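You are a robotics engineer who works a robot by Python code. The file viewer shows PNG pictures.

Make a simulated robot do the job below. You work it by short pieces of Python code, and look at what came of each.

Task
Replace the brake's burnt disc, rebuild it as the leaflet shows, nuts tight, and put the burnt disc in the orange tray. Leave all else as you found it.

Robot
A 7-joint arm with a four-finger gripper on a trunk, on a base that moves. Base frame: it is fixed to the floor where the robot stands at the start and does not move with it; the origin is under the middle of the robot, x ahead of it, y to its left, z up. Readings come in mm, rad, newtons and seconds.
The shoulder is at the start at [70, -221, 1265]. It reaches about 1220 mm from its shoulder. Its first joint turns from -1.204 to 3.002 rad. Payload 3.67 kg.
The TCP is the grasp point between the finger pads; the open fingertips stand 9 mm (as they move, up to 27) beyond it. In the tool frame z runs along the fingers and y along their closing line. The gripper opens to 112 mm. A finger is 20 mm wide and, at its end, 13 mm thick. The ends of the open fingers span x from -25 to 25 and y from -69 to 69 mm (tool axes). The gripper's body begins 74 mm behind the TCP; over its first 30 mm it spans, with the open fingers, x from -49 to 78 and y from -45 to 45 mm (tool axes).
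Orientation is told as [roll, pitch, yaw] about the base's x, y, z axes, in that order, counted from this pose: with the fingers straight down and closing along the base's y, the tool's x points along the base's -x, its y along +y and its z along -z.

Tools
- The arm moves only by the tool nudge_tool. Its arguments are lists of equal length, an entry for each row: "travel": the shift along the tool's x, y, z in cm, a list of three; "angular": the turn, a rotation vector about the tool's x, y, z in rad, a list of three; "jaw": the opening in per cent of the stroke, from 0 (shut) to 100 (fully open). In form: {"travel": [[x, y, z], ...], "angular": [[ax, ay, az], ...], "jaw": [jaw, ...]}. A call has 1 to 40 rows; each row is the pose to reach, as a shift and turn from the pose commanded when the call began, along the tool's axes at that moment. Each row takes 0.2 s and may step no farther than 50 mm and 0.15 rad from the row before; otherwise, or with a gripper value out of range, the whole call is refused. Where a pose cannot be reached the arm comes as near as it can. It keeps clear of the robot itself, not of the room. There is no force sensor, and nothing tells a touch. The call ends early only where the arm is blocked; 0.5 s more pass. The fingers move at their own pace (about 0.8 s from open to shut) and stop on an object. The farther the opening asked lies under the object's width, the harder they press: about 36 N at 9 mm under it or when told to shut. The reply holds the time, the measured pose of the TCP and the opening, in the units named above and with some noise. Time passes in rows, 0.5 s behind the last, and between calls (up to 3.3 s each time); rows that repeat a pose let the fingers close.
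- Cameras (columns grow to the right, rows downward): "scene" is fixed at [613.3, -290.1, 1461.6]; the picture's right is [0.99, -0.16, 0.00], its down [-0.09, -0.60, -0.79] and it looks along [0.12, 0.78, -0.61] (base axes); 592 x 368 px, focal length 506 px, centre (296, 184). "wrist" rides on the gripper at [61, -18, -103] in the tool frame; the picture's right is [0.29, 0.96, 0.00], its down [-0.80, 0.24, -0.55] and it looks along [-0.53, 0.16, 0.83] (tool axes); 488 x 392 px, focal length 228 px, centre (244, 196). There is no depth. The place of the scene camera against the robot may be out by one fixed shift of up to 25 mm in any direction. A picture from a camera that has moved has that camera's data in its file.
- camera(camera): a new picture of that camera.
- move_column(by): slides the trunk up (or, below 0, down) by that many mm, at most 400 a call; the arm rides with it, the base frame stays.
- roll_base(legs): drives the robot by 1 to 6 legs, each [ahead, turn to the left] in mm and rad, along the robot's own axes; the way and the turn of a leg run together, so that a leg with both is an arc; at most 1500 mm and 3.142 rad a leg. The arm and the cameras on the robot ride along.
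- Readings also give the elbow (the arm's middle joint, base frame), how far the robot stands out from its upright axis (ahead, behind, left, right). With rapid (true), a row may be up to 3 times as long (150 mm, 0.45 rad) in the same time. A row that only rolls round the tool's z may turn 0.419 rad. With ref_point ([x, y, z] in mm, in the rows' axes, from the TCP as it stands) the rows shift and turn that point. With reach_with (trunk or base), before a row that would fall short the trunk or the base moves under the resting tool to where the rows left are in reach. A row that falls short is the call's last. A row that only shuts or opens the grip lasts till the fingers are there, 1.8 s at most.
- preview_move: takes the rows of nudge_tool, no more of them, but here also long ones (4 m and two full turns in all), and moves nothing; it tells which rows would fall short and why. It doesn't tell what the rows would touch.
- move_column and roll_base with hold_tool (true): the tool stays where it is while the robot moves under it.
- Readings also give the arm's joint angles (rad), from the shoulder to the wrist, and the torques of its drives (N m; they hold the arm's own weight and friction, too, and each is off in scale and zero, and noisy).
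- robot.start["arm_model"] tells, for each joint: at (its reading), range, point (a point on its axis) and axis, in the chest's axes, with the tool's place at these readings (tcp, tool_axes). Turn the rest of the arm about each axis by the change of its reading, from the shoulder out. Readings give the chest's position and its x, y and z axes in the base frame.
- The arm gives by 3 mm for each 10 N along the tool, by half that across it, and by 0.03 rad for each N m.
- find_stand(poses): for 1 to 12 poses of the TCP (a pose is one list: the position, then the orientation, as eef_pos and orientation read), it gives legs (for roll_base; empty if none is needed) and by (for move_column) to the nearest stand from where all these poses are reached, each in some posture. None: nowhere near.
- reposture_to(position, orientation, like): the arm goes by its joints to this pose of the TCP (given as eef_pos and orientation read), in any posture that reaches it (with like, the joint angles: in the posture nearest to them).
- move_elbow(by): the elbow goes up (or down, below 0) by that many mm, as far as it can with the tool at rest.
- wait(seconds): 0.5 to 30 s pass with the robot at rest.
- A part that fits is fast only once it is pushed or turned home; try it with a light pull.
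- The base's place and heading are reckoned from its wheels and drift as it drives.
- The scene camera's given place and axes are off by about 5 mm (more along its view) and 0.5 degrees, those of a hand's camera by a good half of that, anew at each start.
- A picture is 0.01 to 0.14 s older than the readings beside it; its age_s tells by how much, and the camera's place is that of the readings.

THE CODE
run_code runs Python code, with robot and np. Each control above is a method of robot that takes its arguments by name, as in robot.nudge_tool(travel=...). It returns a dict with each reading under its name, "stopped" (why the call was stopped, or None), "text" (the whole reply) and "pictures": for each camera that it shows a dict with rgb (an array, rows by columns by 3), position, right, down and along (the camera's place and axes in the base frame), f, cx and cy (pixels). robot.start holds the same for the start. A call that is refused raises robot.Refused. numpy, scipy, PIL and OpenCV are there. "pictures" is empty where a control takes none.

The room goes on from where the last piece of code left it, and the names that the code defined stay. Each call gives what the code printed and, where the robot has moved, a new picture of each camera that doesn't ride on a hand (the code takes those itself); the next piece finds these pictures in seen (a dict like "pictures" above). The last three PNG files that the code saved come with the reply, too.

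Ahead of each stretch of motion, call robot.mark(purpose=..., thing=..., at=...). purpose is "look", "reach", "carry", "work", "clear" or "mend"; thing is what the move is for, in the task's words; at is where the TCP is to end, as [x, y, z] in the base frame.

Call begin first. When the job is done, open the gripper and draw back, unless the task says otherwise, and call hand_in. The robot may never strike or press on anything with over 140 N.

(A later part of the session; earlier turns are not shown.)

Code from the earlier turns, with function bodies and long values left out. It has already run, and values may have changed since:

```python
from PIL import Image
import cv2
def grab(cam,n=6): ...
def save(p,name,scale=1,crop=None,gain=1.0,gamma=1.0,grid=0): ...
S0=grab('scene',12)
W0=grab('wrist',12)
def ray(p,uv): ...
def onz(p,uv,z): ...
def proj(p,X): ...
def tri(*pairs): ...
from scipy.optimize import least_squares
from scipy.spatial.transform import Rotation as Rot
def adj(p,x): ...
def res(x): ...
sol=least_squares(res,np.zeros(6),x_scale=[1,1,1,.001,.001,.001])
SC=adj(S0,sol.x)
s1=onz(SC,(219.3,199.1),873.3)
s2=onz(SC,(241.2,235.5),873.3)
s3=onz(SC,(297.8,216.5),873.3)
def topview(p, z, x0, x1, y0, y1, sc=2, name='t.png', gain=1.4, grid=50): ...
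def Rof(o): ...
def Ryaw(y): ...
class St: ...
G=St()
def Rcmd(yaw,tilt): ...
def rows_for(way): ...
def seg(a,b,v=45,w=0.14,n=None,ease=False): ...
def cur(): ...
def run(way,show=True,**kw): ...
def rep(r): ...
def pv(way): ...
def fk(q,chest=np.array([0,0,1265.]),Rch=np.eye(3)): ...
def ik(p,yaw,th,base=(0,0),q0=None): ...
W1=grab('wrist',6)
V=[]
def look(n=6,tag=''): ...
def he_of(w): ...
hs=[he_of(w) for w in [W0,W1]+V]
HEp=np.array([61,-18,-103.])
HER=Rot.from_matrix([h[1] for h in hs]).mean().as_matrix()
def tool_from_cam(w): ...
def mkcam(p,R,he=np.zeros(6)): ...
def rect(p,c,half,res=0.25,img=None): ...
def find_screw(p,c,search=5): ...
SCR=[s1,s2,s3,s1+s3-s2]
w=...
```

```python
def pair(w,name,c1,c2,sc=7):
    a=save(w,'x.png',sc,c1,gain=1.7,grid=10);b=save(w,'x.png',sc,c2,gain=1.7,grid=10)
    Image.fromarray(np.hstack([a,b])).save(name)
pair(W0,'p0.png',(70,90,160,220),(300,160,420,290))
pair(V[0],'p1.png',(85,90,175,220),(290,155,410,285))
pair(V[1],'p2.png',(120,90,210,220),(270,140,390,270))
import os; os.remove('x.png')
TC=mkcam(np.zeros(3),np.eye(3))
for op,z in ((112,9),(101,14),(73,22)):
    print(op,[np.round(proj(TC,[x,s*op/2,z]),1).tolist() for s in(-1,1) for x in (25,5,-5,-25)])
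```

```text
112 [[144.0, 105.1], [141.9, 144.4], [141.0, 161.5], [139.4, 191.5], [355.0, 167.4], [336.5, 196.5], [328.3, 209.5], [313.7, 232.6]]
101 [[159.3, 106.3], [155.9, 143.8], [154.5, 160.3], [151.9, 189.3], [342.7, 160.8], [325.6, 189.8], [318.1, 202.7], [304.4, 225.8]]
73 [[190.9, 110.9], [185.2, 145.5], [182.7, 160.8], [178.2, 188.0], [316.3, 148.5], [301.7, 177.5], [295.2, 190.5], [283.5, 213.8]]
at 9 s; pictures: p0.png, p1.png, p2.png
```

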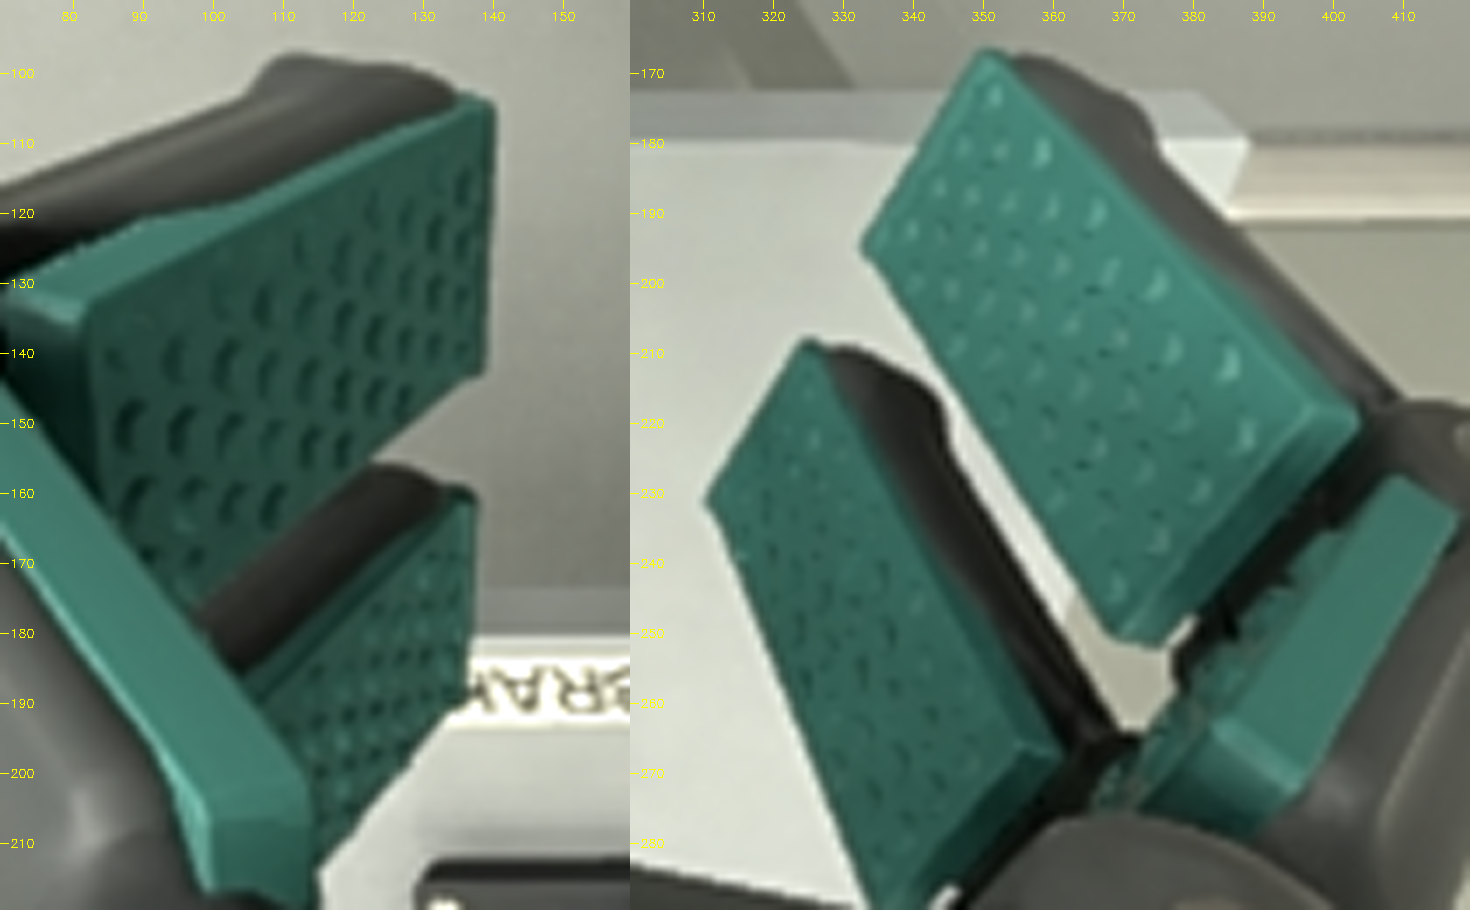

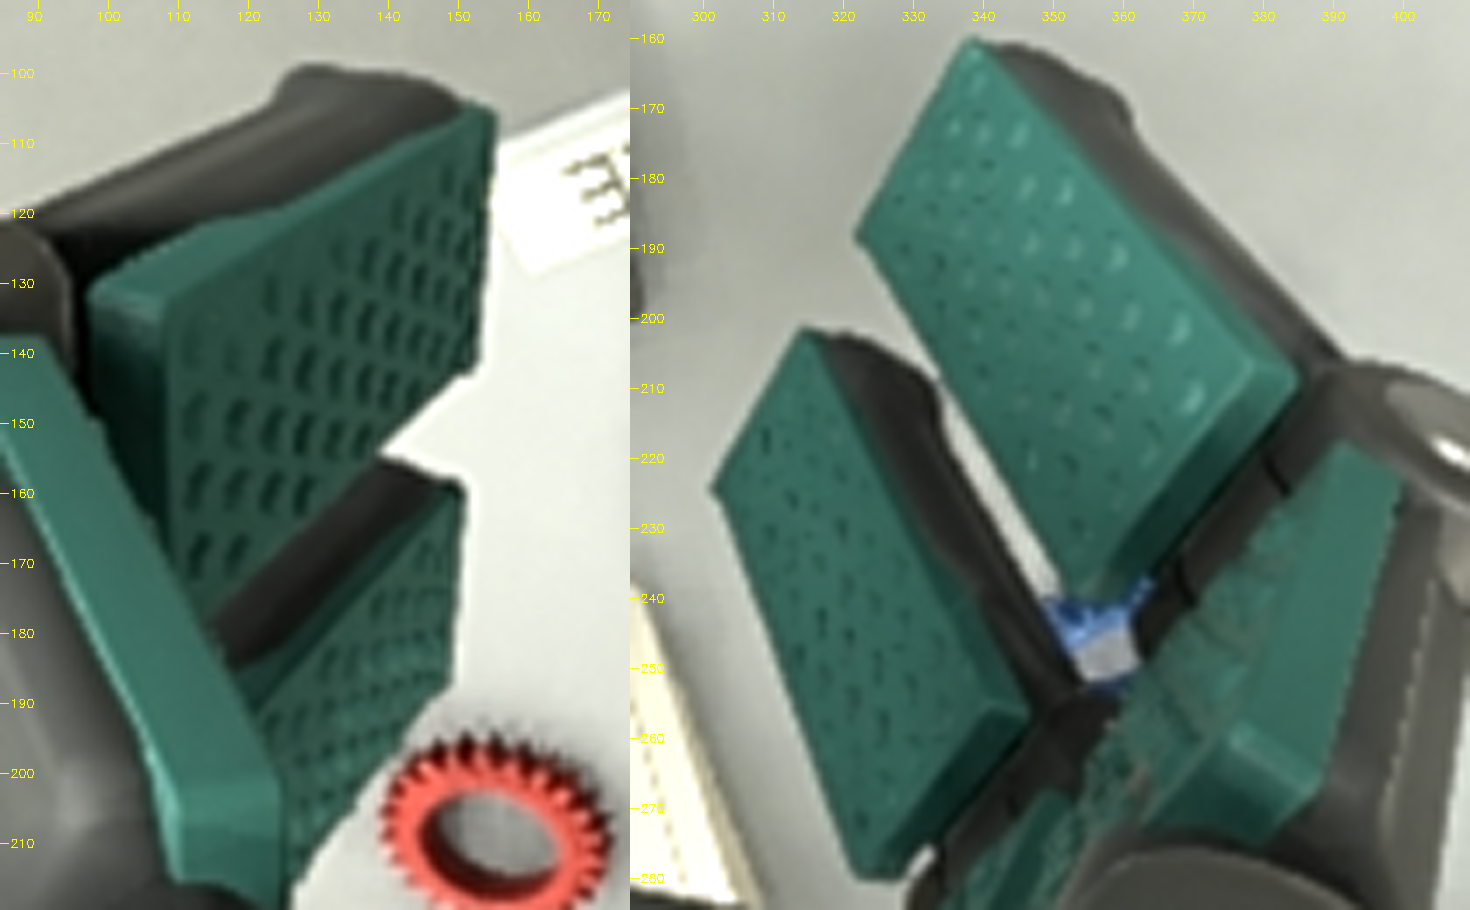

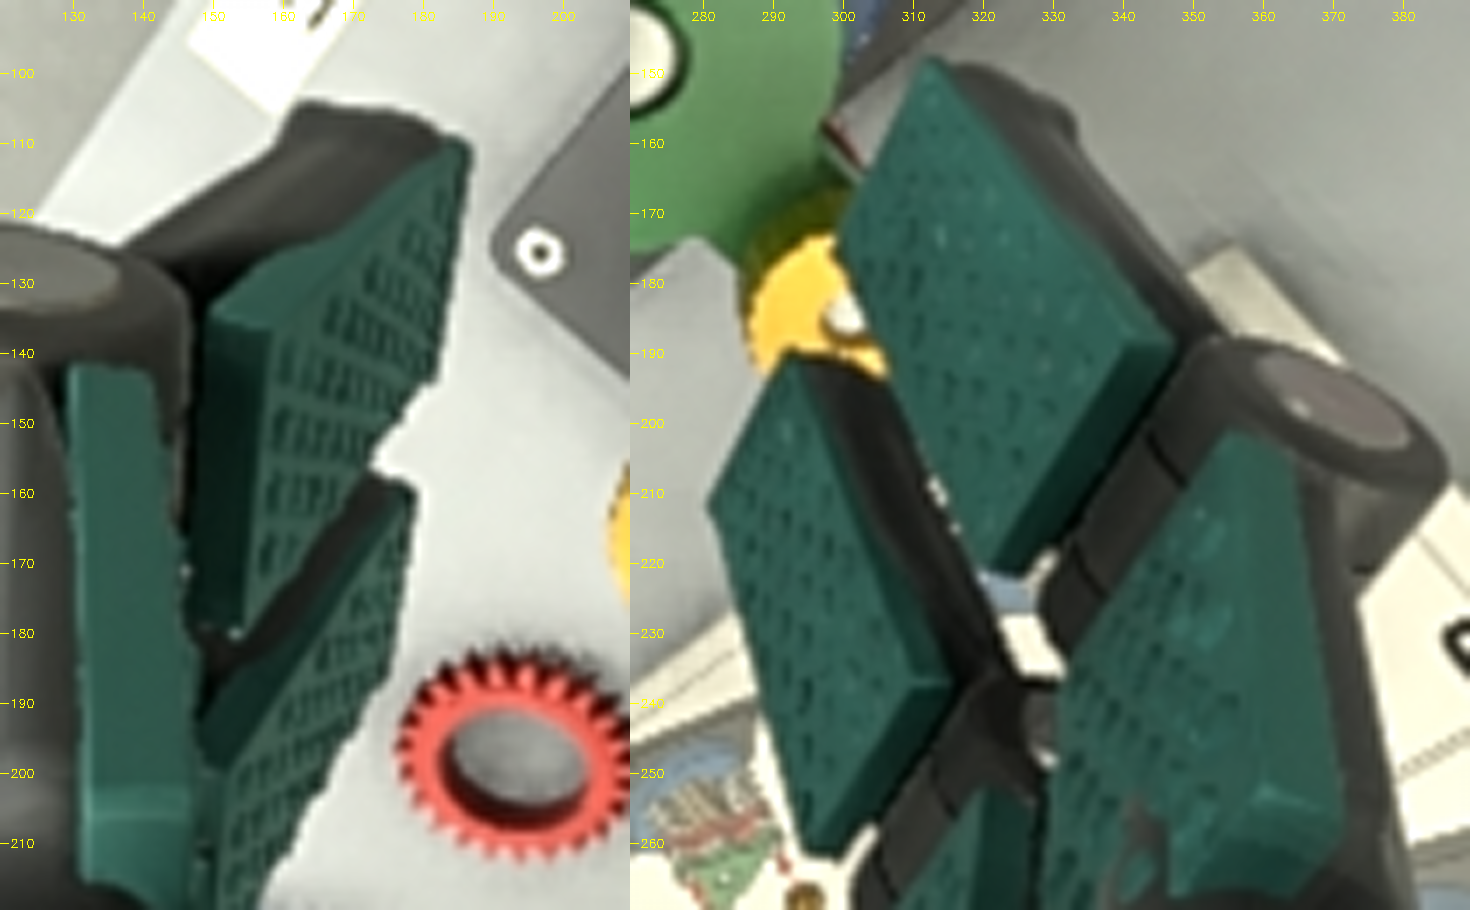

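```python
PADS={112:[(141.0,104.9),(139.6,143.6),(138.3,160.6),(137.1,190),(350.6,166.7),(332.7,195.3),(324.9,208.1),(310.4,231.6)],
100.8:[(156.1,106.3),(153.4,143.1),(151.9,159.6),(149.6,188),(338.3,160.1),(321.9,188.9),(314.6,201.6),(301.3,225)],
72.8:[(187.7,110.9),(182.3,144.4),(179.7,159.9),(175.6,186.7),(312.3,147.7),(298.9,176.2),(292.3,189.7),(280.7,212.6)]}
W1['obs']={'s0':(200.48,219.44),'s1':(133.08,219.9)}
V[0]['obs']={'s0':(264.54,130.31),'s1':(186.78,158.5),'s3':(286.83,198.55),'nL':(264.9,193.9),'nR':(199.25,214.1),'nF':(251.4,245.9),'gh':(238.6,210.75)}
V[1]['obs']={'s0':(265.01,45.94),'s1':(197.15,126.16),'s2':(261.41,182.07),'s3':(329.1,123.59),'nL':(288,103.5),'nR':(222.9,168),'gh':(268.9,148.25)}
SOBS={'s0':(219.5,199.3),'s1':(241.23,235.64),'s2':(297.95,216.69),'nL':(236.5,160.3),'nR':(252.7,183),'nF':(278,161.6),'gh':(256.3,175.4)}
def model(m):
    cx,cy,th,hs,zs,rp,zn,zg=m
    P={}
    for i,a in enumerate((135,225,315,45)): P['s%d'%i]=np.array([cx+hs*2**.5*np.cos(th+np.radians(a)),cy+hs*2**.5*np.sin(th+np.radians(a)),zs])
    for n,a in (('F',0),('L',120),('R',240)): P['n'+n]=np.array([cx+rp*np.cos(th+np.radians(a)),cy+rp*np.sin(th+np.radians(a)),zn])
    P['gh']=np.array([cx,cy,zg]);return P
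def prior_pose(w):
    p1,R1=tool_from_cam(w);p2=w['meas'][0];R2=Rof(w['meas'][1])
    return (p1+p2)/2,Rot.from_matrix([R1,R2]).mean().as_matrix()
def BA(views,verbose=True):
    pri=[prior_pose(w) for w in views];n=len(views)
    def un(x): return x[:6],x[6:12],x[12:20],x[20:25],x[25:].reshape(n,6)
    def f(x):
        he,sc,m,pd,dv=un(x);P=model(m);r=[]
        for w,(p,R),d in zip(views,pri,dv):
            c=mkcam(p+d[:3],Rot.from_rotvec(d[3:]).as_matrix()@R,he)
            for k,uv in w['obs'].items(): r+=list((proj(c,P[k])-uv)/(0.15 if k[0]=='s' else 0.3))
            r+=list(d[:3]/0.6)+list(d[3:]/0.001)
        c=adj(S0,sc)
        for k,uv in SOBS.items(): r+=list((proj(c,P[k])-uv)/0.25)
        c=mkcam(np.zeros(3),np.eye(3),he)
        for (op,uvs),z in zip(PADS.items(),pd[:3]):
            X=np.array([[xx,s*(op/2+pd[3]),z] for s in(-1,1) for xx in (25-pd[4],5+pd[4],-5-pd[4],-25+pd[4])])
            r+=list(((proj(c,X)-uvs)/0.4).ravel())
        r+=list(he[:3]/2.5)+list(he[3:]/0.005)+list(sc[:3]/20)+list(sc[3:]/0.01)+[(pd[0]-9)/0.7,pd[3]/0.5,pd[4]/0.5]
        return np.array(r)
    x0=np.r_[np.zeros(6),sol.x,679,401,0.309,53,873,41.3,960,943,9,14,22,0,0,np.zeros(6*n)]
    s=least_squares(f,x0,x_scale='jac');he,sc,m,pd,dv=un(s.x)
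    sd=np.sqrt(np.diag(np.linalg.inv(s.jac.T@s.jac)))
    if verbose:
        print('chi',2*s.cost,len(s.fun)-len(x0));print('he',he[:3],he[3:]*1000,'sd',sd[:3],sd[3:6]*1000);print('sc',sc[:3],sc[3:]*1000);print('m',m,np.degrees(m[2]),'sd',sd[12:20]);print('pads',pd,sd[20:25])
    for w,(p,R),d in zip(views,pri,dv):
        w['tool']=(p+d[:3],Rot.from_rotvec(d[3:]).as_matrix()@R);c=mkcam(*w['tool'],he);c['rgb']=w['rgb'];w['cam']=c
        if verbose: print('   tool-cmd',w['tool'][0]-w['cmd'][0],Rot.from_matrix(w['tool'][1]@Rcmd(w['cmd'][1],w['tilt']).T).as_rotvec()*1000,'yaw %.2f'%w['cmd'][1])
    return he,sc,m,pd
HE,SCx,M,PD=BA([W1]+V);SC=adj(S0,SCx);PM=model(M);print(PM)
```

```text
chi 29.780592017766544 84
he [ 0.34  1.89 -2.21] [1.43 5.35 0.45] sd [0.26 0.23 0.76] [1.34 1.9  1.06]
sc [18.87 -6.45 -0.79] [ -0.1   -2.91 -10.29]
m [681.47 402.42   0.3   53.92 871.03  41.95 959.31 943.72] 17.111328794698167 sd [0.85 0.43 0.   0.25 1.49 0.24 1.18 1.26]
pads [ 9.18 14.06 22.36  0.41  0.05] [0.67 0.7  0.72 0.15 0.06]
   tool-cmd [ 0.02  1.11 -0.  ] [ 2.37 -1.23  1.84] yaw 0.00
   tool-cmd [ 0.67  1.26 -0.2 ] [3.45 6.33 1.28] yaw -0.35
   tool-cmd [-1.26  1.92  0.95] [ 2.89 -0.99  2.96] yaw -0.80
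{'s0': array([614.07, 438.09, 871.03]), 's1': array([645.8 , 335.02, 871.03]), 's2': array([748.87, 366.75, 871.03]), 's3': array([717.14, 469.82, 871.03]), 'nF': array([721.56, 414.76, 959.31]), 'nL': array([650.73, 430.97, 959.31]), 'nR': array([672.11, 361.52, 959.31]), 'gh': array([681.47, 402.42, 943.72])}
at 9 s; pictures: none, as the robot has not moved
```

```python
def tip(op): return 27-58.5+np.sqrt(58.5**2-(op/2-14)**2)
def rectsave(p,c,half,name,res=0.12,gain=1.3,circles=(),step=10):
    a,X,Y=rect(p,c,half,res);a=np.clip(a[::-1,::-1]*gain,0,255).astype(np.uint8).copy();n=a.shape[0]//2
    for k in np.arange(-(half//step)*step,half+1e-6,step):
        t=int(round(n-k/res));cv2.line(a,(t,0),(t,10),(255,255,0),1);cv2.putText(a,'%+d'%k,(t-12,24),0,.4,(255,255,0),1);cv2.line(a,(0,t),(10,t),(255,255,0),1);cv2.putText(a,'%+d'%k,(12,t+4),0,.4,(255,255,0),1)
    for (x,y,r) in circles: cv2.circle(a,(int(round((n-(y-c[1])/res)*16)),int(round((n-(x-c[0])/res)*16))),int(r/res*16),(255,0,255),1,cv2.LINE_AA,4)
    if name: Image.fromarray(a).save(name)
    return a
rectsave(V[1]['cam'],(M[0],M[1],M[6]),62,'a.png',circles=[(*PM[k][:2],13) for k in('nL','nR','nF')])
rectsave(V[1]['cam'],(M[0],M[1],M[7]),62,'b.png',circles=[(M[0],M[1],25),(M[0],M[1],7)])
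# unrolled side view of the stack
def unroll(p,c,r,a0,a1,z0,z1,res=0.1,gain=1.6):
    aa=np.radians(np.linspace(a0,a1,int(np.radians(abs(a1-a0))*r/res)));zz=np.arange(z1,z0,-res);A,Z=np.meshgrid(aa,zz)
    P=np.stack([c[0]+r*np.cos(A),c[1]+r*np.sin(A),Z],-1);uv=(proj(p,P)-.5).astype(np.float32)
    a=np.clip(cv2.remap((p['rgb']*gain).astype(np.float32),uv[...,0],uv[...,1],cv2.INTER_CUBIC),0,255).astype(np.uint8).copy()
    for z in np.arange(np.ceil(z0/5)*5,z1,5):
        t=int((z1-z)/res);cv2.line(a,(0,t),(10,t),(255,255,0),1);cv2.putText(a,'%d'%z,(12,t+4),0,.4,(255,255,0),1)
    return a
SC['rgb']=S0['rgb']
def setcam(w):
    p,R=prior_pose(w);c=mkcam(p,R,HE);c['rgb']=w['rgb'];return c
Image.fromarray(np.hstack([unroll(SC,M,26,270,345,865,965),unroll(SC,PM['nR'],13,215,325,865,965),unroll(V[0]['cam'],M,26,150,240,865,965),unroll(W1['cam'],M,26,150,210,865,965)])).save('c.png')
```

```text
at 9 s; pictures: a.png, b.png, c.png
```

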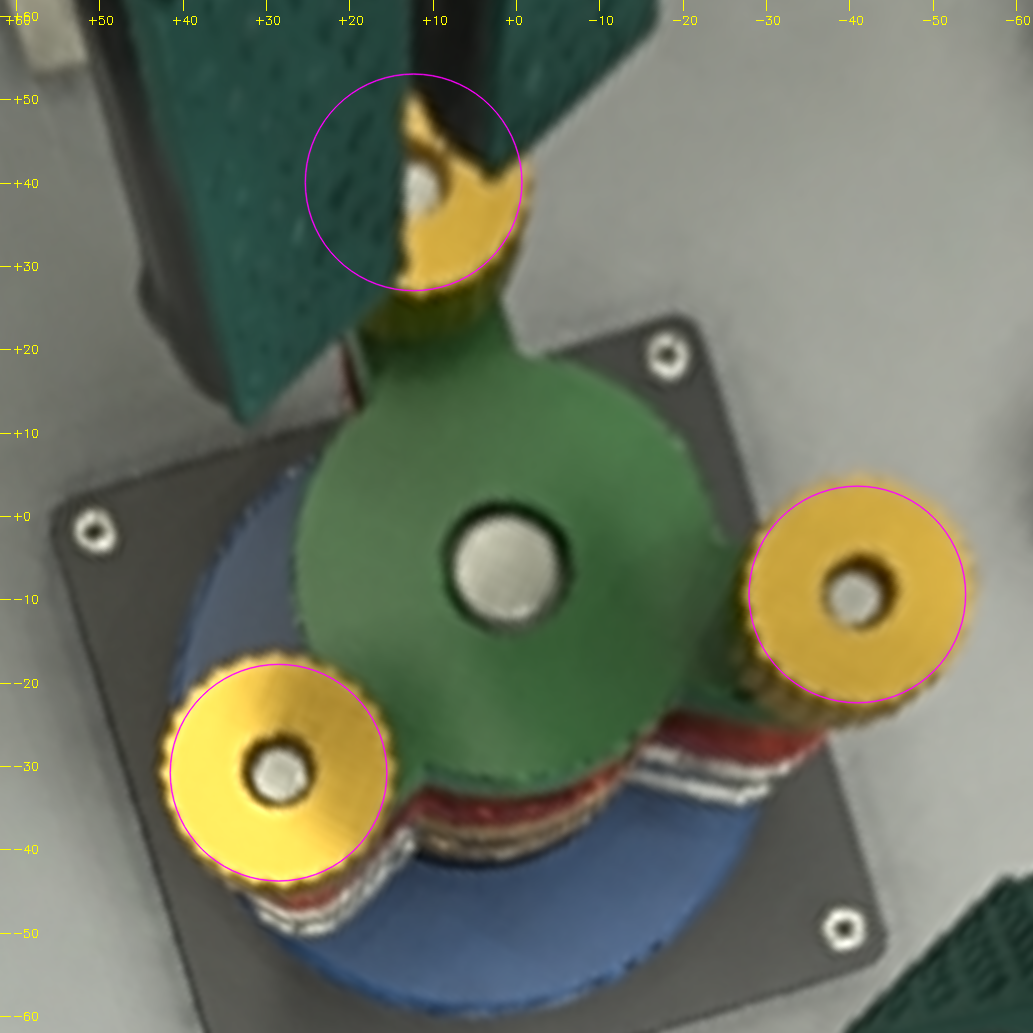

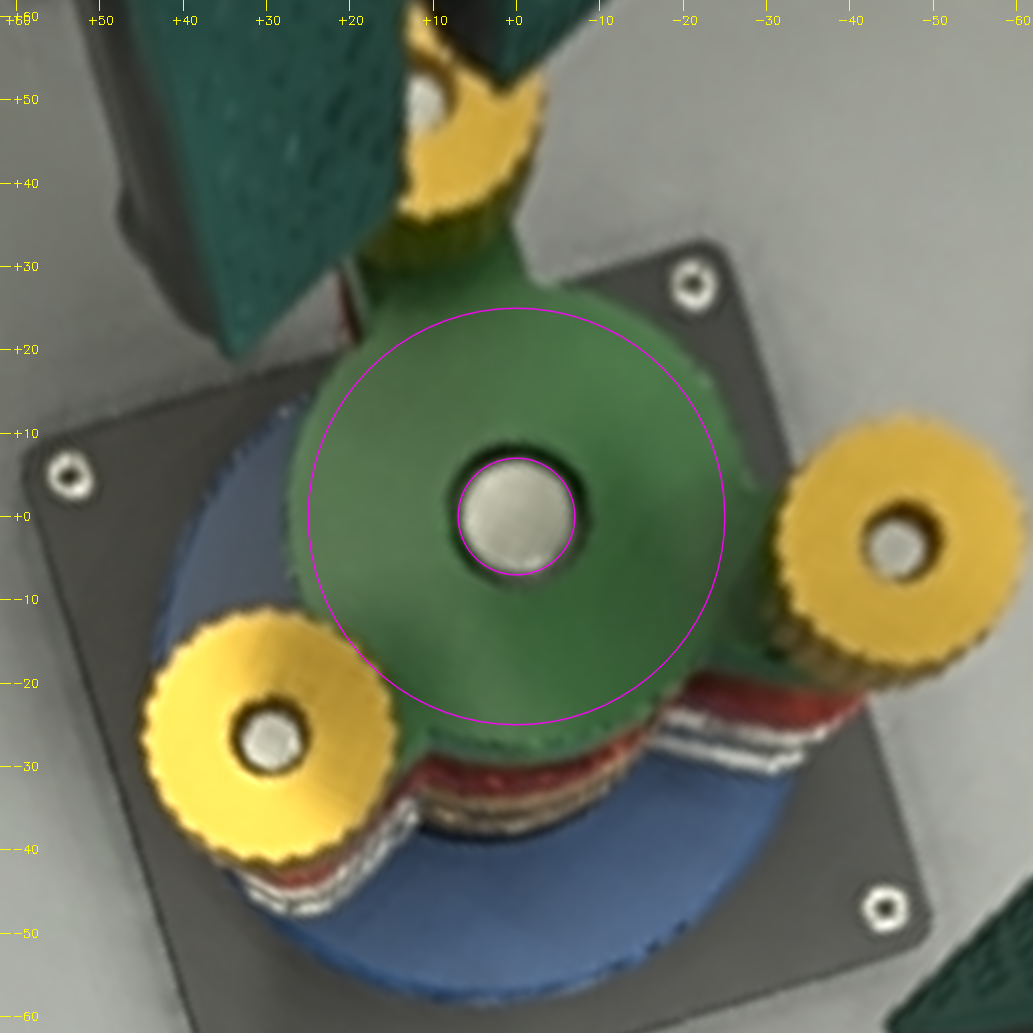

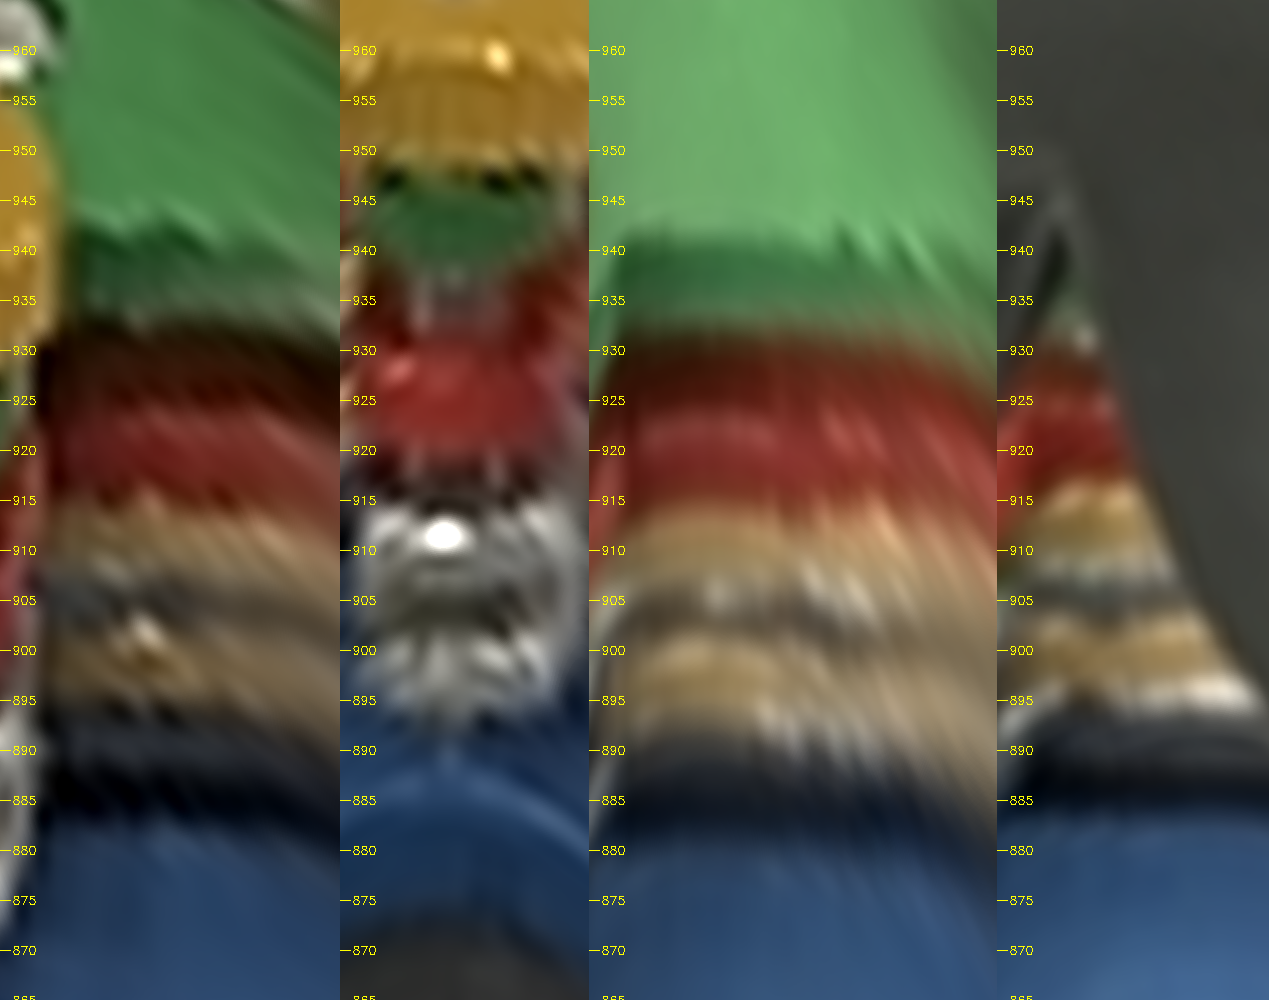

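```python
G.p=G.p+np.array([0,1.4,0.2]);G.tilt=np.array([0.003,0.]);G.yaw+=0.002
def autoobs(w,search=4,thr=0.8):
    c=setcam(w);o={}
    for i in range(4):
        k='s%d'%i;uv=proj(c,PM[k])
        if not(8<uv[0]<480 and 8<uv[1]<384) or (PM[k]-c['position'])@c['along']<0: continue
        u,s,P=find_screw(c,PM[k],search)
        if s>thr: o[k]=tuple(u)
    w['obs']=o;return o
def locate(w,verbose=True):
    o=w['obs'] if 'obs' in w else autoobs(w);p,R=prior_pose(w)
    def f(d):
        c=mkcam(p+d[:3],Rot.from_rotvec(d[3:]).as_matrix()@R,HE);r=list(d[:3]/0.6)+list(d[3:]/0.001)
        for k,uv in o.items(): r+=list((proj(c,PM[k])-uv)/0.15)
        return r
    s=least_squares(f,np.zeros(6),x_scale=[1,1,1,.001,.001,.001]);d=s.x
    w['tool']=(p+d[:3],Rot.from_rotvec(d[3:]).as_matrix()@R);c=mkcam(*w['tool'],HE);c['rgb']=w['rgb'];w['cam']=c
    if verbose: print('tool',w['tool'][0],'-cmd',w['tool'][0]-w['cmd'][0],'rot',Rot.from_matrix(w['tool'][1]@Rcmd(w['cmd'][1],w['tilt']).T).as_rotvec()*1000,list(o),'chi %.1f'%(2*s.cost))
    return w['tool'][0]
def sview(w,X,half=45,sc=10,name='s.png',gain=1.5):
    u=proj(SC,X);return save({'rgb':w['scene']},name,sc,(u[0]-half,u[1]-half,u[0]+half,u[1]+half),gain=gain,grid=10)
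Z=np.zeros(2)
way=[w+(Z,) for w in seg(cur(),((*PM['nR'][:2],996),-1.22,38),w=0.12)]
run(way)
w=look();locate(w);save(w,'w.png',2.5,gain=1.3,grid=20);sview(w,PM['nR']);
```

```text
t10.2 pos [671.5, 362.9, 994.7] err [-0.61  1.38 -1.3 ] rp [0.002, 0.002] yaw -1.220 dyaw -0.001 open 41.8 
    q [2.178, 0.365, 0.586, 1.766, -0.986, -0.843, 2.754] tq [48.56, -2.1, 9.84, -6.64, -0.31, -0.14, 0.04]
tool [671.01 362.13 995.05] -cmd [-1.1   0.61 -0.95] rot [ 2.22  0.83 -0.17] ['s3'] chi 0.7
at 10 s; pictures: scene, w.png, s.png
```

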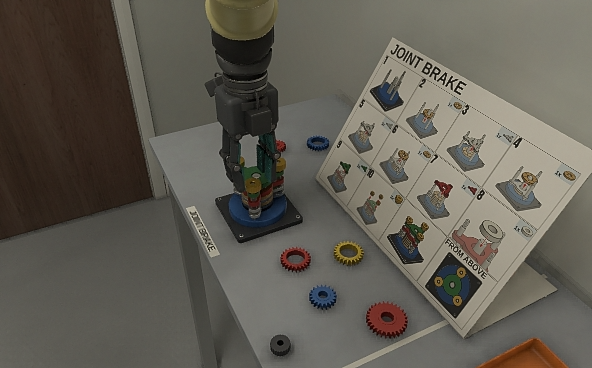

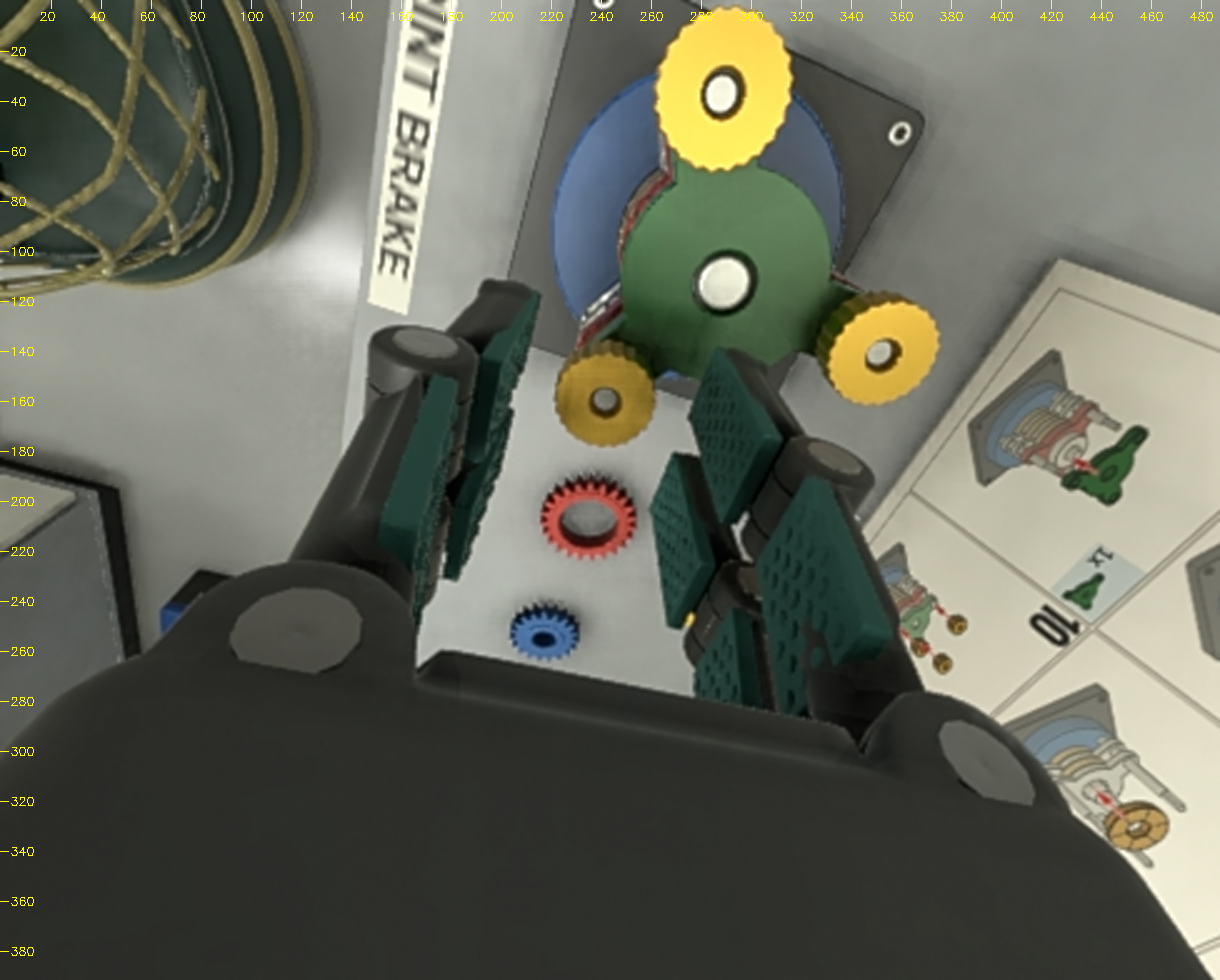

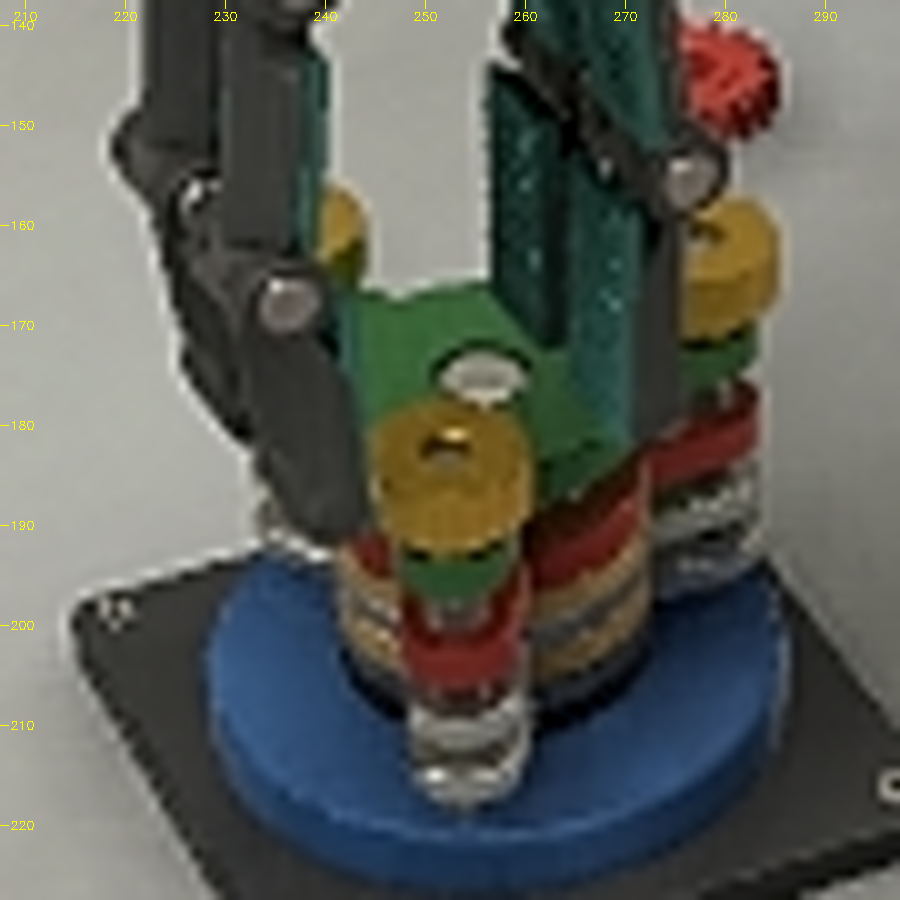

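```python
from scipy.ndimage import map_coordinates,gaussian_filter1d
def sample(p,P):
    uv=proj(p,P)-0.5
    ok=(uv[...,0]>1)&(uv[...,0]<p['rgb'].shape[1]-2)&(uv[...,1]>1)&(uv[...,1]<p['rgb'].shape[0]-2)
    return np.stack([map_coordinates(p['rgb'][...,k],[uv[...,1],uv[...,0]],order=3,mode='nearest') for k in range(3)],-1),ok
def circ(p,c,r,feat,sign,win=2.0,arc=(0,360),fixr=False,it=3,n=72):
    # feat: rgb->scalar ; sign=+1 if feat rises outward
    c=np.array(c,float);aa=np.radians(np.linspace(arc[0],arc[1],n,endpoint=False));r0=r
    for _ in range(it):
        rr=r+np.arange(-win,win+1e-6,0.1)
        P=np.stack([c[0]+np.outer(np.cos(aa),rr),c[1]+np.outer(np.sin(aa),rr),np.full((len(aa),len(rr)),c[2])],-1)
        s,ok=sample(p,P);g=sign*gaussian_filter1d(feat(s),3,axis=1,order=1,mode='nearest');k=g.argmax(1);st=g.max(1)
        good=ok.all(1)&(k>1)&(k<len(rr)-2)&(st>0.3*np.percentile(st,80))
        if good.sum()<10: return None
        Q=P[np.arange(len(aa)),k][good,:2]
        f=lambda x:np.r_[np.hypot(Q[:,0]-x[0],Q[:,1]-x[1])-x[2],(x[2]-r0)*(30 if fixr else 0.05)]
        s_=least_squares(f,[c[0],c[1],r],loss='cauchy',f_scale=0.2);c[:2]=s_.x[:2];r=s_.x[2];win=max(1.0,win*.7)
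    e=np.abs(s_.fun[:-1]);return c,r,float((e<0.35).sum()/n)
yel=lambda s:(s[...,0]+s[...,1])/2-s[...,2]
grn=lambda s:s[...,1]-(s[...,0]+s[...,2])/2
lum=lambda s:s.mean(-1)
def nutobs(w,keys=('nL','nR','nF','gh'),pr=True):
    c=w.get('cam') or setcam(w)
    for k in keys:
        a=circ(c,PM[k],4.4 if k!='gh' else 8.4,yel if k!='gh' else grn,1,win=2.0)
        if a is not None and a[2]>0.7:
            if pr: print(k,a[0]-PM[k],round(a[1],2),a[2],proj(c,a[0]),w['obs'].get(k))
            w['obs'][k]=tuple(proj(c,a[0]))
for w in V: nutobs(w);print()
HE,SCx,M,PD=BA([W1]+V);SC=adj(S0,SCx);PM=model(M);print(PM)
```

```text
nL [0.01 0.03 0.  ] 4.12 1.0 [264.83 193.97] (264.9, 193.9)
nR [-0.09  0.1   0.  ] 3.94 0.9722222222222222 [199.17 214.24] (199.25, 214.1)
nF [-0.02  0.08  0.  ] 3.87 1.0 [251.42 245.78] (251.4, 245.9)
gh [-0.09 -0.17  0.  ] 8.23 1.0 [238.46 210.68] (238.6, 210.75)

nL [ 0.14 -0.03  0.  ] 4.23 1.0 [287.98 103.74] (288, 103.5)
nR [ 0.11 -0.1   0.  ] 4.1 1.0 [222.91 168.16] (222.9, 168)
gh [-0.13 -0.41  0.  ] 8.29 0.8472222222222222 [268.41 148.42] (268.9, 148.25)

nL [0.2  0.18 0.  ] 4.43 1.0 [289.29  37.37] None
nR [0.19 0.48 0.  ] 4.12 1.0 [242.16 160.82] None
nF [0.08 0.29 0.  ] 4.36 0.9861111111111112 [353.11 142.21] None
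gh [0.17 0.13 0.  ] 8.47 0.8611111111111112 [289.83 113.81] None

chi 33.816075209445486 94
he [ 0.33  1.87 -2.15] [1.3  5.23 0.31] sd [0.23 0.21 0.75] [1.21 1.47 1.03]
sc [19.15 -6.8   0.07] [ -0.78  -2.94 -10.17]
m [681.74 402.56   0.3   53.97 870.64  41.97 959.14 943.47] 17.12515794226426 sd [0.61 0.36 0.   0.21 1.27 0.2  1.04 1.11]
pads [ 9.17 14.05 22.34  0.39  0.06] [0.67 0.7  0.72 0.15 0.06]
   tool-cmd [-0.03  1.19 -0.07] [ 2.42 -1.17  1.89] yaw 0.00
   tool-cmd [ 0.73  1.42 -0.21] [3.37 6.34 1.32] yaw -0.35
   tool-cmd [-1.13  2.18  0.85] [ 2.55 -1.11  3.02] yaw -0.80
   tool-cmd [-1.14  0.56 -0.63] [ 2.74  0.71 -0.18] yaw -1.22
{'s0': array([614.27, 438.24, 870.64]), 's1': array([646.06, 335.09, 870.64]), 's2': array([749.21, 366.87, 870.64]), 's3': array([717.42, 470.02, 870.64]), 'nF': array([721.85, 414.92, 959.14]), 'nL': array([650.98, 431.12, 959.14]), 'nR': array([672.39, 361.64, 959.14]), 'gh': array([681.74, 402.56, 943.47])}
at 10 s; pictures: none, as the robot has not moved
```

```python
N=PM['nR'][:2]+np.array([0.6,-0.5])
run([((*N,985),-1.26,37),((*N,977),-1.28,36),((*N,977),-1.28,36),((*N,977),-1.28,12)])
w=look();autoobs(w);nutobs(w,('nL','nF','gh'),False);locate(w);save(w,'w.png',2.5,gain=1.3,grid=20);sview(w,PM['nR']);
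pv(seg(cur(),((*N,979),-1.28+5.6,12),w=0.40));
```

```text
t11.5 pos [674.6, 360.3, 977.7] err [ 1.61 -0.84  0.7 ] rp [0.001, 0.004] yaw -1.280 dyaw 0.002 open 25.8 
    q [2.162, 0.346, 0.56, 1.761, -0.981, -0.805, 2.805] tq [47.19, -1.72, 9.74, -4.9, 0.37, -0.48, -0.08]
tool [672.62 361.19 976.58] -cmd [-0.37  0.05 -0.42] rot [3.9  0.32 2.04] ['s2', 's3', 'nL', 'nF', 'gh'] chi 14.2
every row is in reach
at 12 s; pictures: scene, w.png, s.png
```

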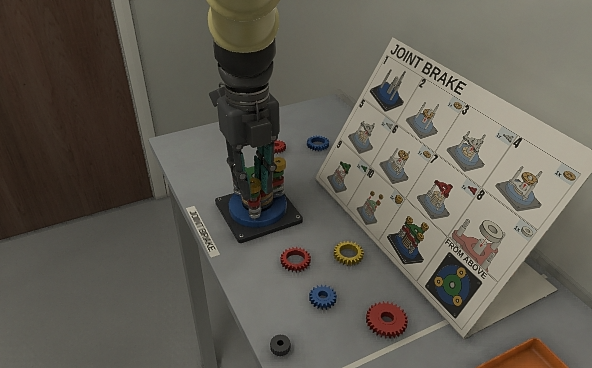

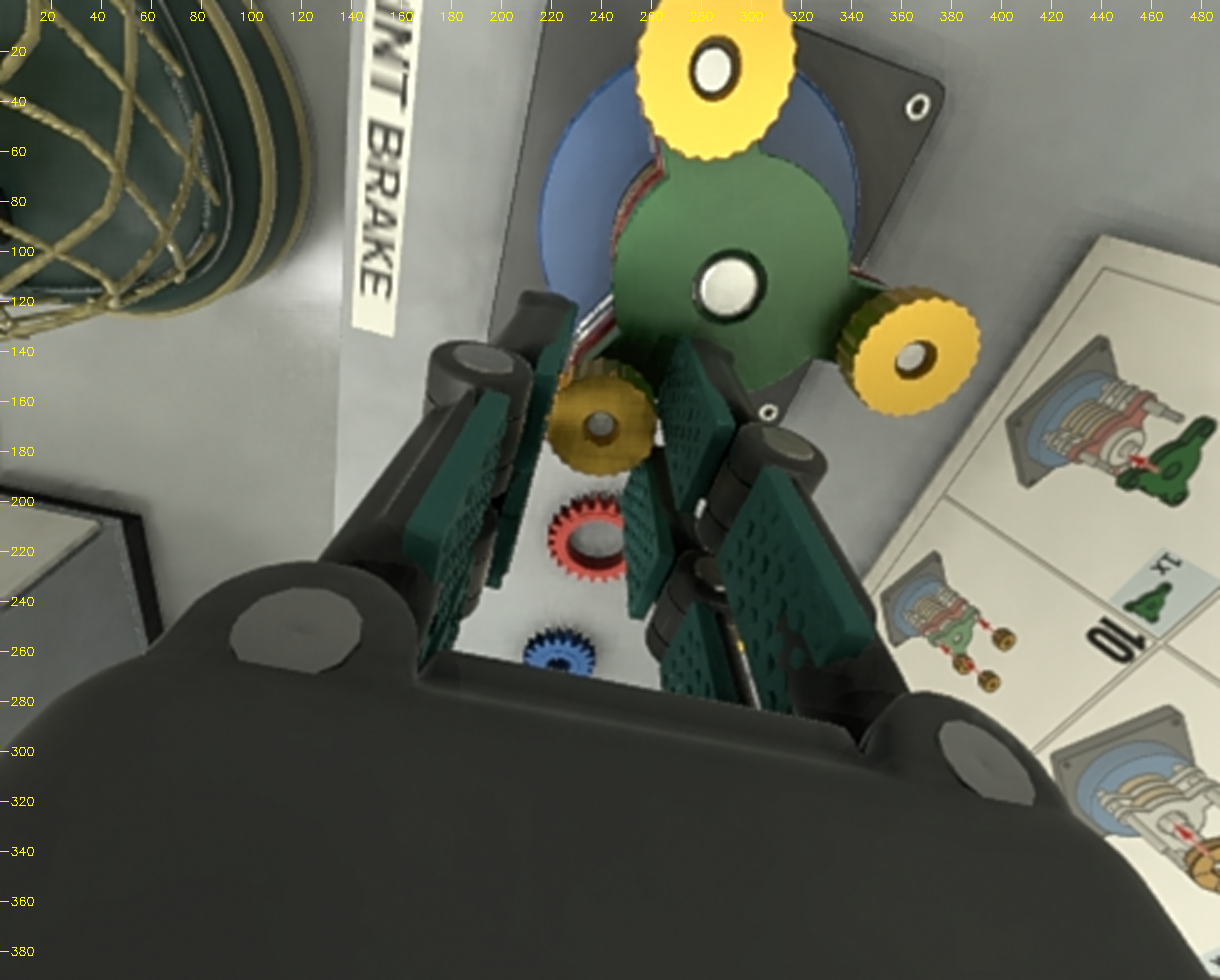

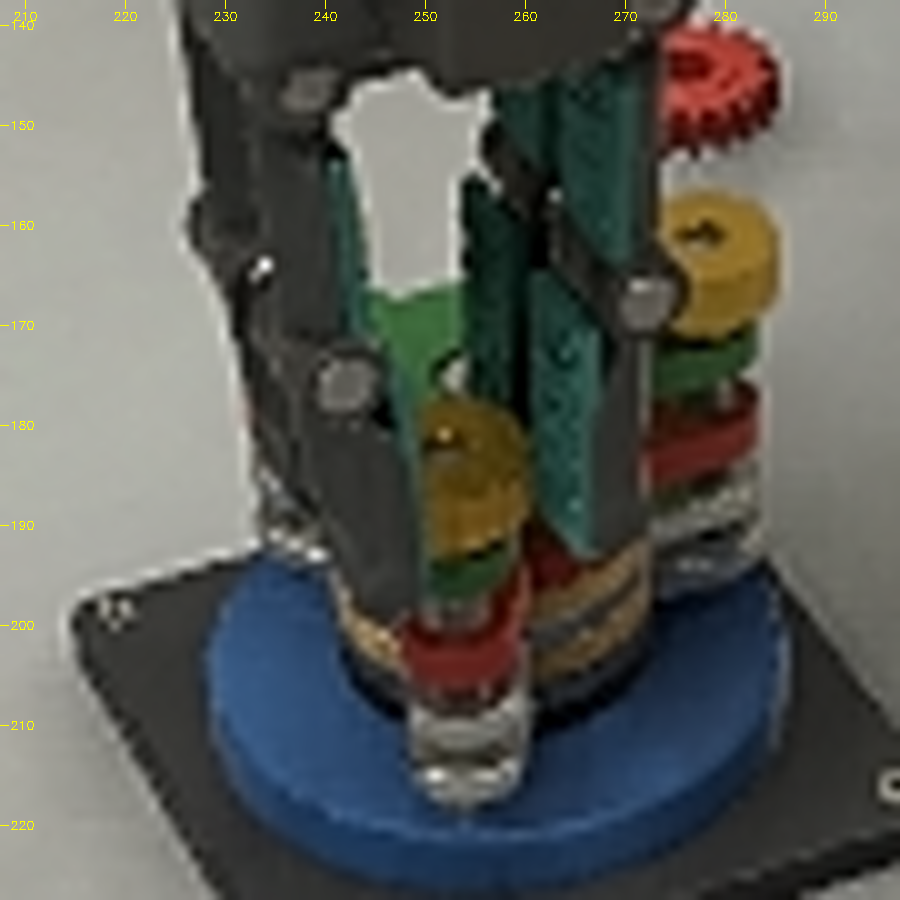

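```python
robot.mark(purpose='work',thing='first nut: unscrew',at=[*N,979])
def turn(dy,dz=0,jaw=None,w=0.40,start=None,xy=None):
    p,y,j=start or cur(); j=j if jaw is None else jaw
    n=int(np.ceil(abs(dy)/w))+1; inc=np.ones(n);inc[0]=inc[-1]=0.5;s=np.cumsum(inc)/inc.sum()
    d=np.array([0,0,dz],float)
    if xy is not None: d[:2]=np.array(xy)-p[:2]
    return [(p+d*t,y+dy*t,j) for t in s]
run(turn(5.6,2.2))
w=look();autoobs(w);nutobs(w,('nL','nF','gh'),False);locate(w);save(w,'w.png',2.5,gain=1.3,grid=20);sview(w,PM['nR']);
```

```text
t15.0 pos [672.9, 361.4, 978.3] err [-0.09  0.26 -0.9 ] rp [-0.001, -0.001] yaw 4.320 dyaw 0.000 open 25.8 
    q [1.831, 0.62, 1.086, 1.759, -1.414, -1.213, -2.608] tq [50.7, -2.39, 17.24, -1.74, -0.11, 0.07, -0.02]
tool [672.4  361.22 977.64] -cmd [-0.58  0.08 -1.56] rot [-2.28  1.18  0.51] ['s2', 'nL', 'nF', 'gh'] chi 5.5
at 15 s; pictures: scene, w.png, s.png
```

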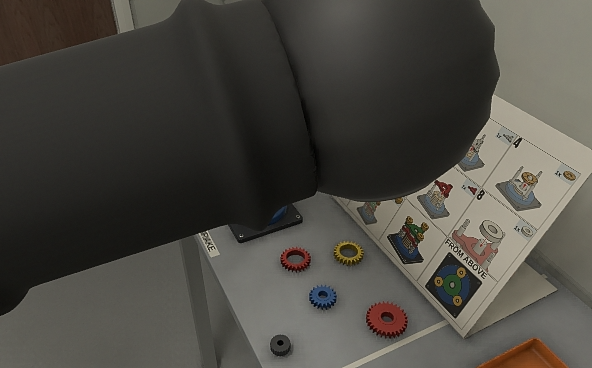

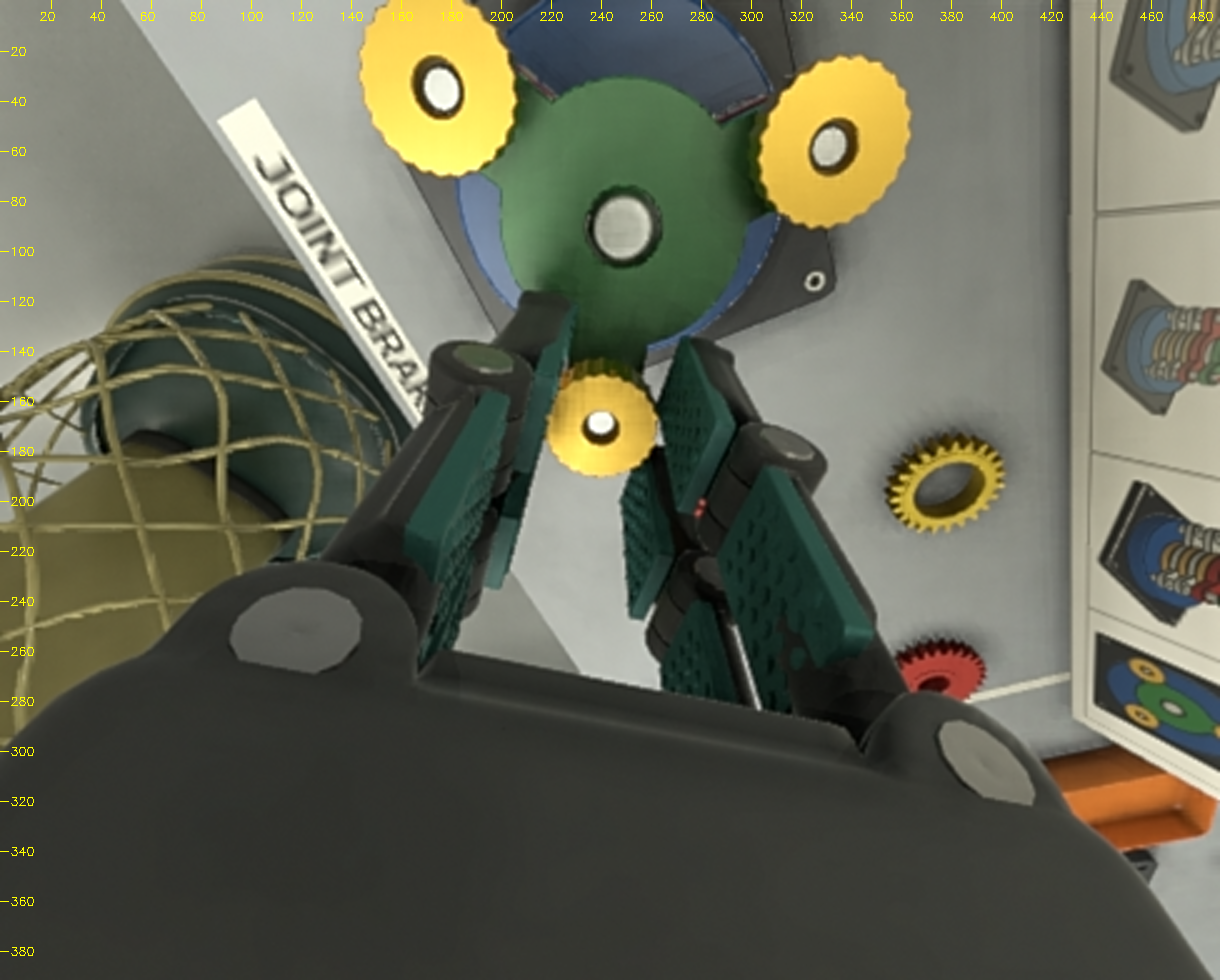

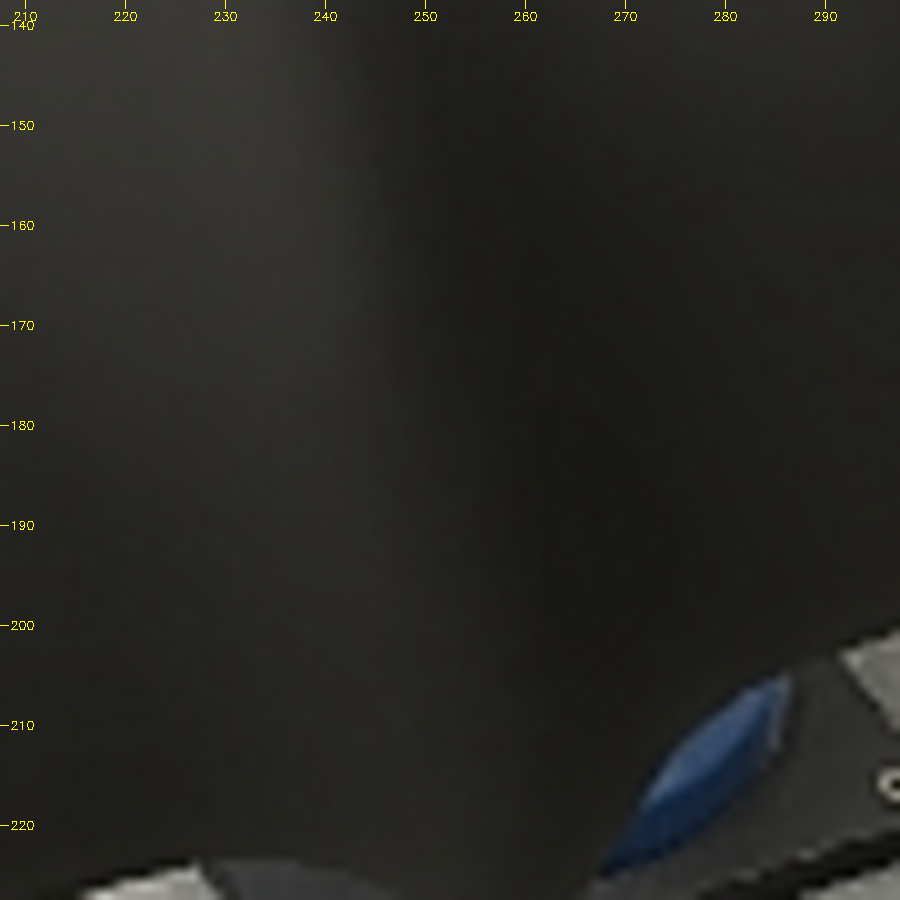

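```python
print([l[1]['elbow'] for l in G.log], G.last['chest position'])
HE,SCx,M,PD=BA([W1]+V);SC=adj(S0,SCx);PM=model(M)
def nutz(w,k,z0):
    # height of a nut top that sits on stud k, from where its outer rim / hole is seen
    c=w['cam'];a=circ(c,(*PM[k][:2],z0),4.2,yel,1,win=2.0);b=circ(c,(*PM[k][:2],z0),13.9,yel,-1,win=2.0)
    out=[]
    for q in (a,b):
        if q is None: continue
        o=c['position'];d=q[0]-o;t=((PM[k][:2]-o[:2])@d[:2])/(d[:2]@d[:2]);X=o+t*d;out.append((round(X[2],2),np.round(X[:2]-PM[k][:2],2),round(q[1],2),round(q[2],2)))
    return out
for w in V[-3:]: print(nutz(w,'nR',959.5))
a=[rectsave(w['cam'],(*PM['nR'][:2],959.1),18,None,res=0.07,circles=[(*PM['nR'][:2],4.2),(*PM['nR'][:2],14)],step=5) for w in V[-3:]]
Image.fromarray(np.hstack(a)).save('a.png')
save(V[-1],'b.png',6,(400,0,488,250),gain=1.3);
```

```text
[[626.4, 2.1, 1518.1], [630.0, -11.1, 1517.4], [627.6, -8.0, 1523.4], [627.5, -1.0, 1514.7], [698.2, -92.7, 1364.9]] [1.5, 0.3, 1266.2]
chi 43.954614659314096 112
he [ 0.39  1.89 -2.1 ] [1.42 4.64 0.35] sd [0.21 0.19 0.74] [1.01 1.07 0.99]
sc [19.46 -7.94  0.64] [ -0.59  -3.06 -10.15]
m [682.16 402.46   0.3   54.02 870.56  42.09 959.2  943.39] 17.132620548292216 sd [0.38 0.29 0.   0.17 1.07 0.16 0.91 0.96]
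pads [ 9.17 14.04 22.32  0.38  0.06] [0.67 0.7  0.72 0.14 0.06]
   tool-cmd [ 0.01  1.15 -0.03] [ 2.39 -1.21  1.87] yaw 0.00
   tool-cmd [ 0.89  1.38 -0.01] [3.37 6.28 1.33] yaw -0.35
   tool-cmd [-0.86  2.15  1.03] [ 2.65 -1.19  3.07] yaw -0.80
   tool-cmd [-0.85  0.52 -0.25] [ 2.72  0.69 -0.19] yaw -1.22
   tool-cmd [-0.06 -0.    0.02] [3.9  0.42 2.35] yaw -1.28
   tool-cmd [-0.16  0.06 -1.07] [-1.95  1.34  0.75] yaw 4.32
[(np.float64(958.9), array([0.07, 0.05]), np.float64(4.14), 1.0), (np.float64(958.7), array([0.09, 0.06]), np.float64(13.34), 0.97)]
[(np.float64(956.86), array([-0.09, -0.05]), np.float64(3.38), 1.0), (np.float64(959.13), array([0.25, 0.16]), np.float64(13.26), 0.81)]
[(np.float64(959.97), array([ 0., -0.]), np.float64(4.43), 1.0), (np.float64(960.42), array([ 0.22, -0.03]), np.float64(13.66), 0.83)]
at 15 s; pictures: a.png, b.png
```

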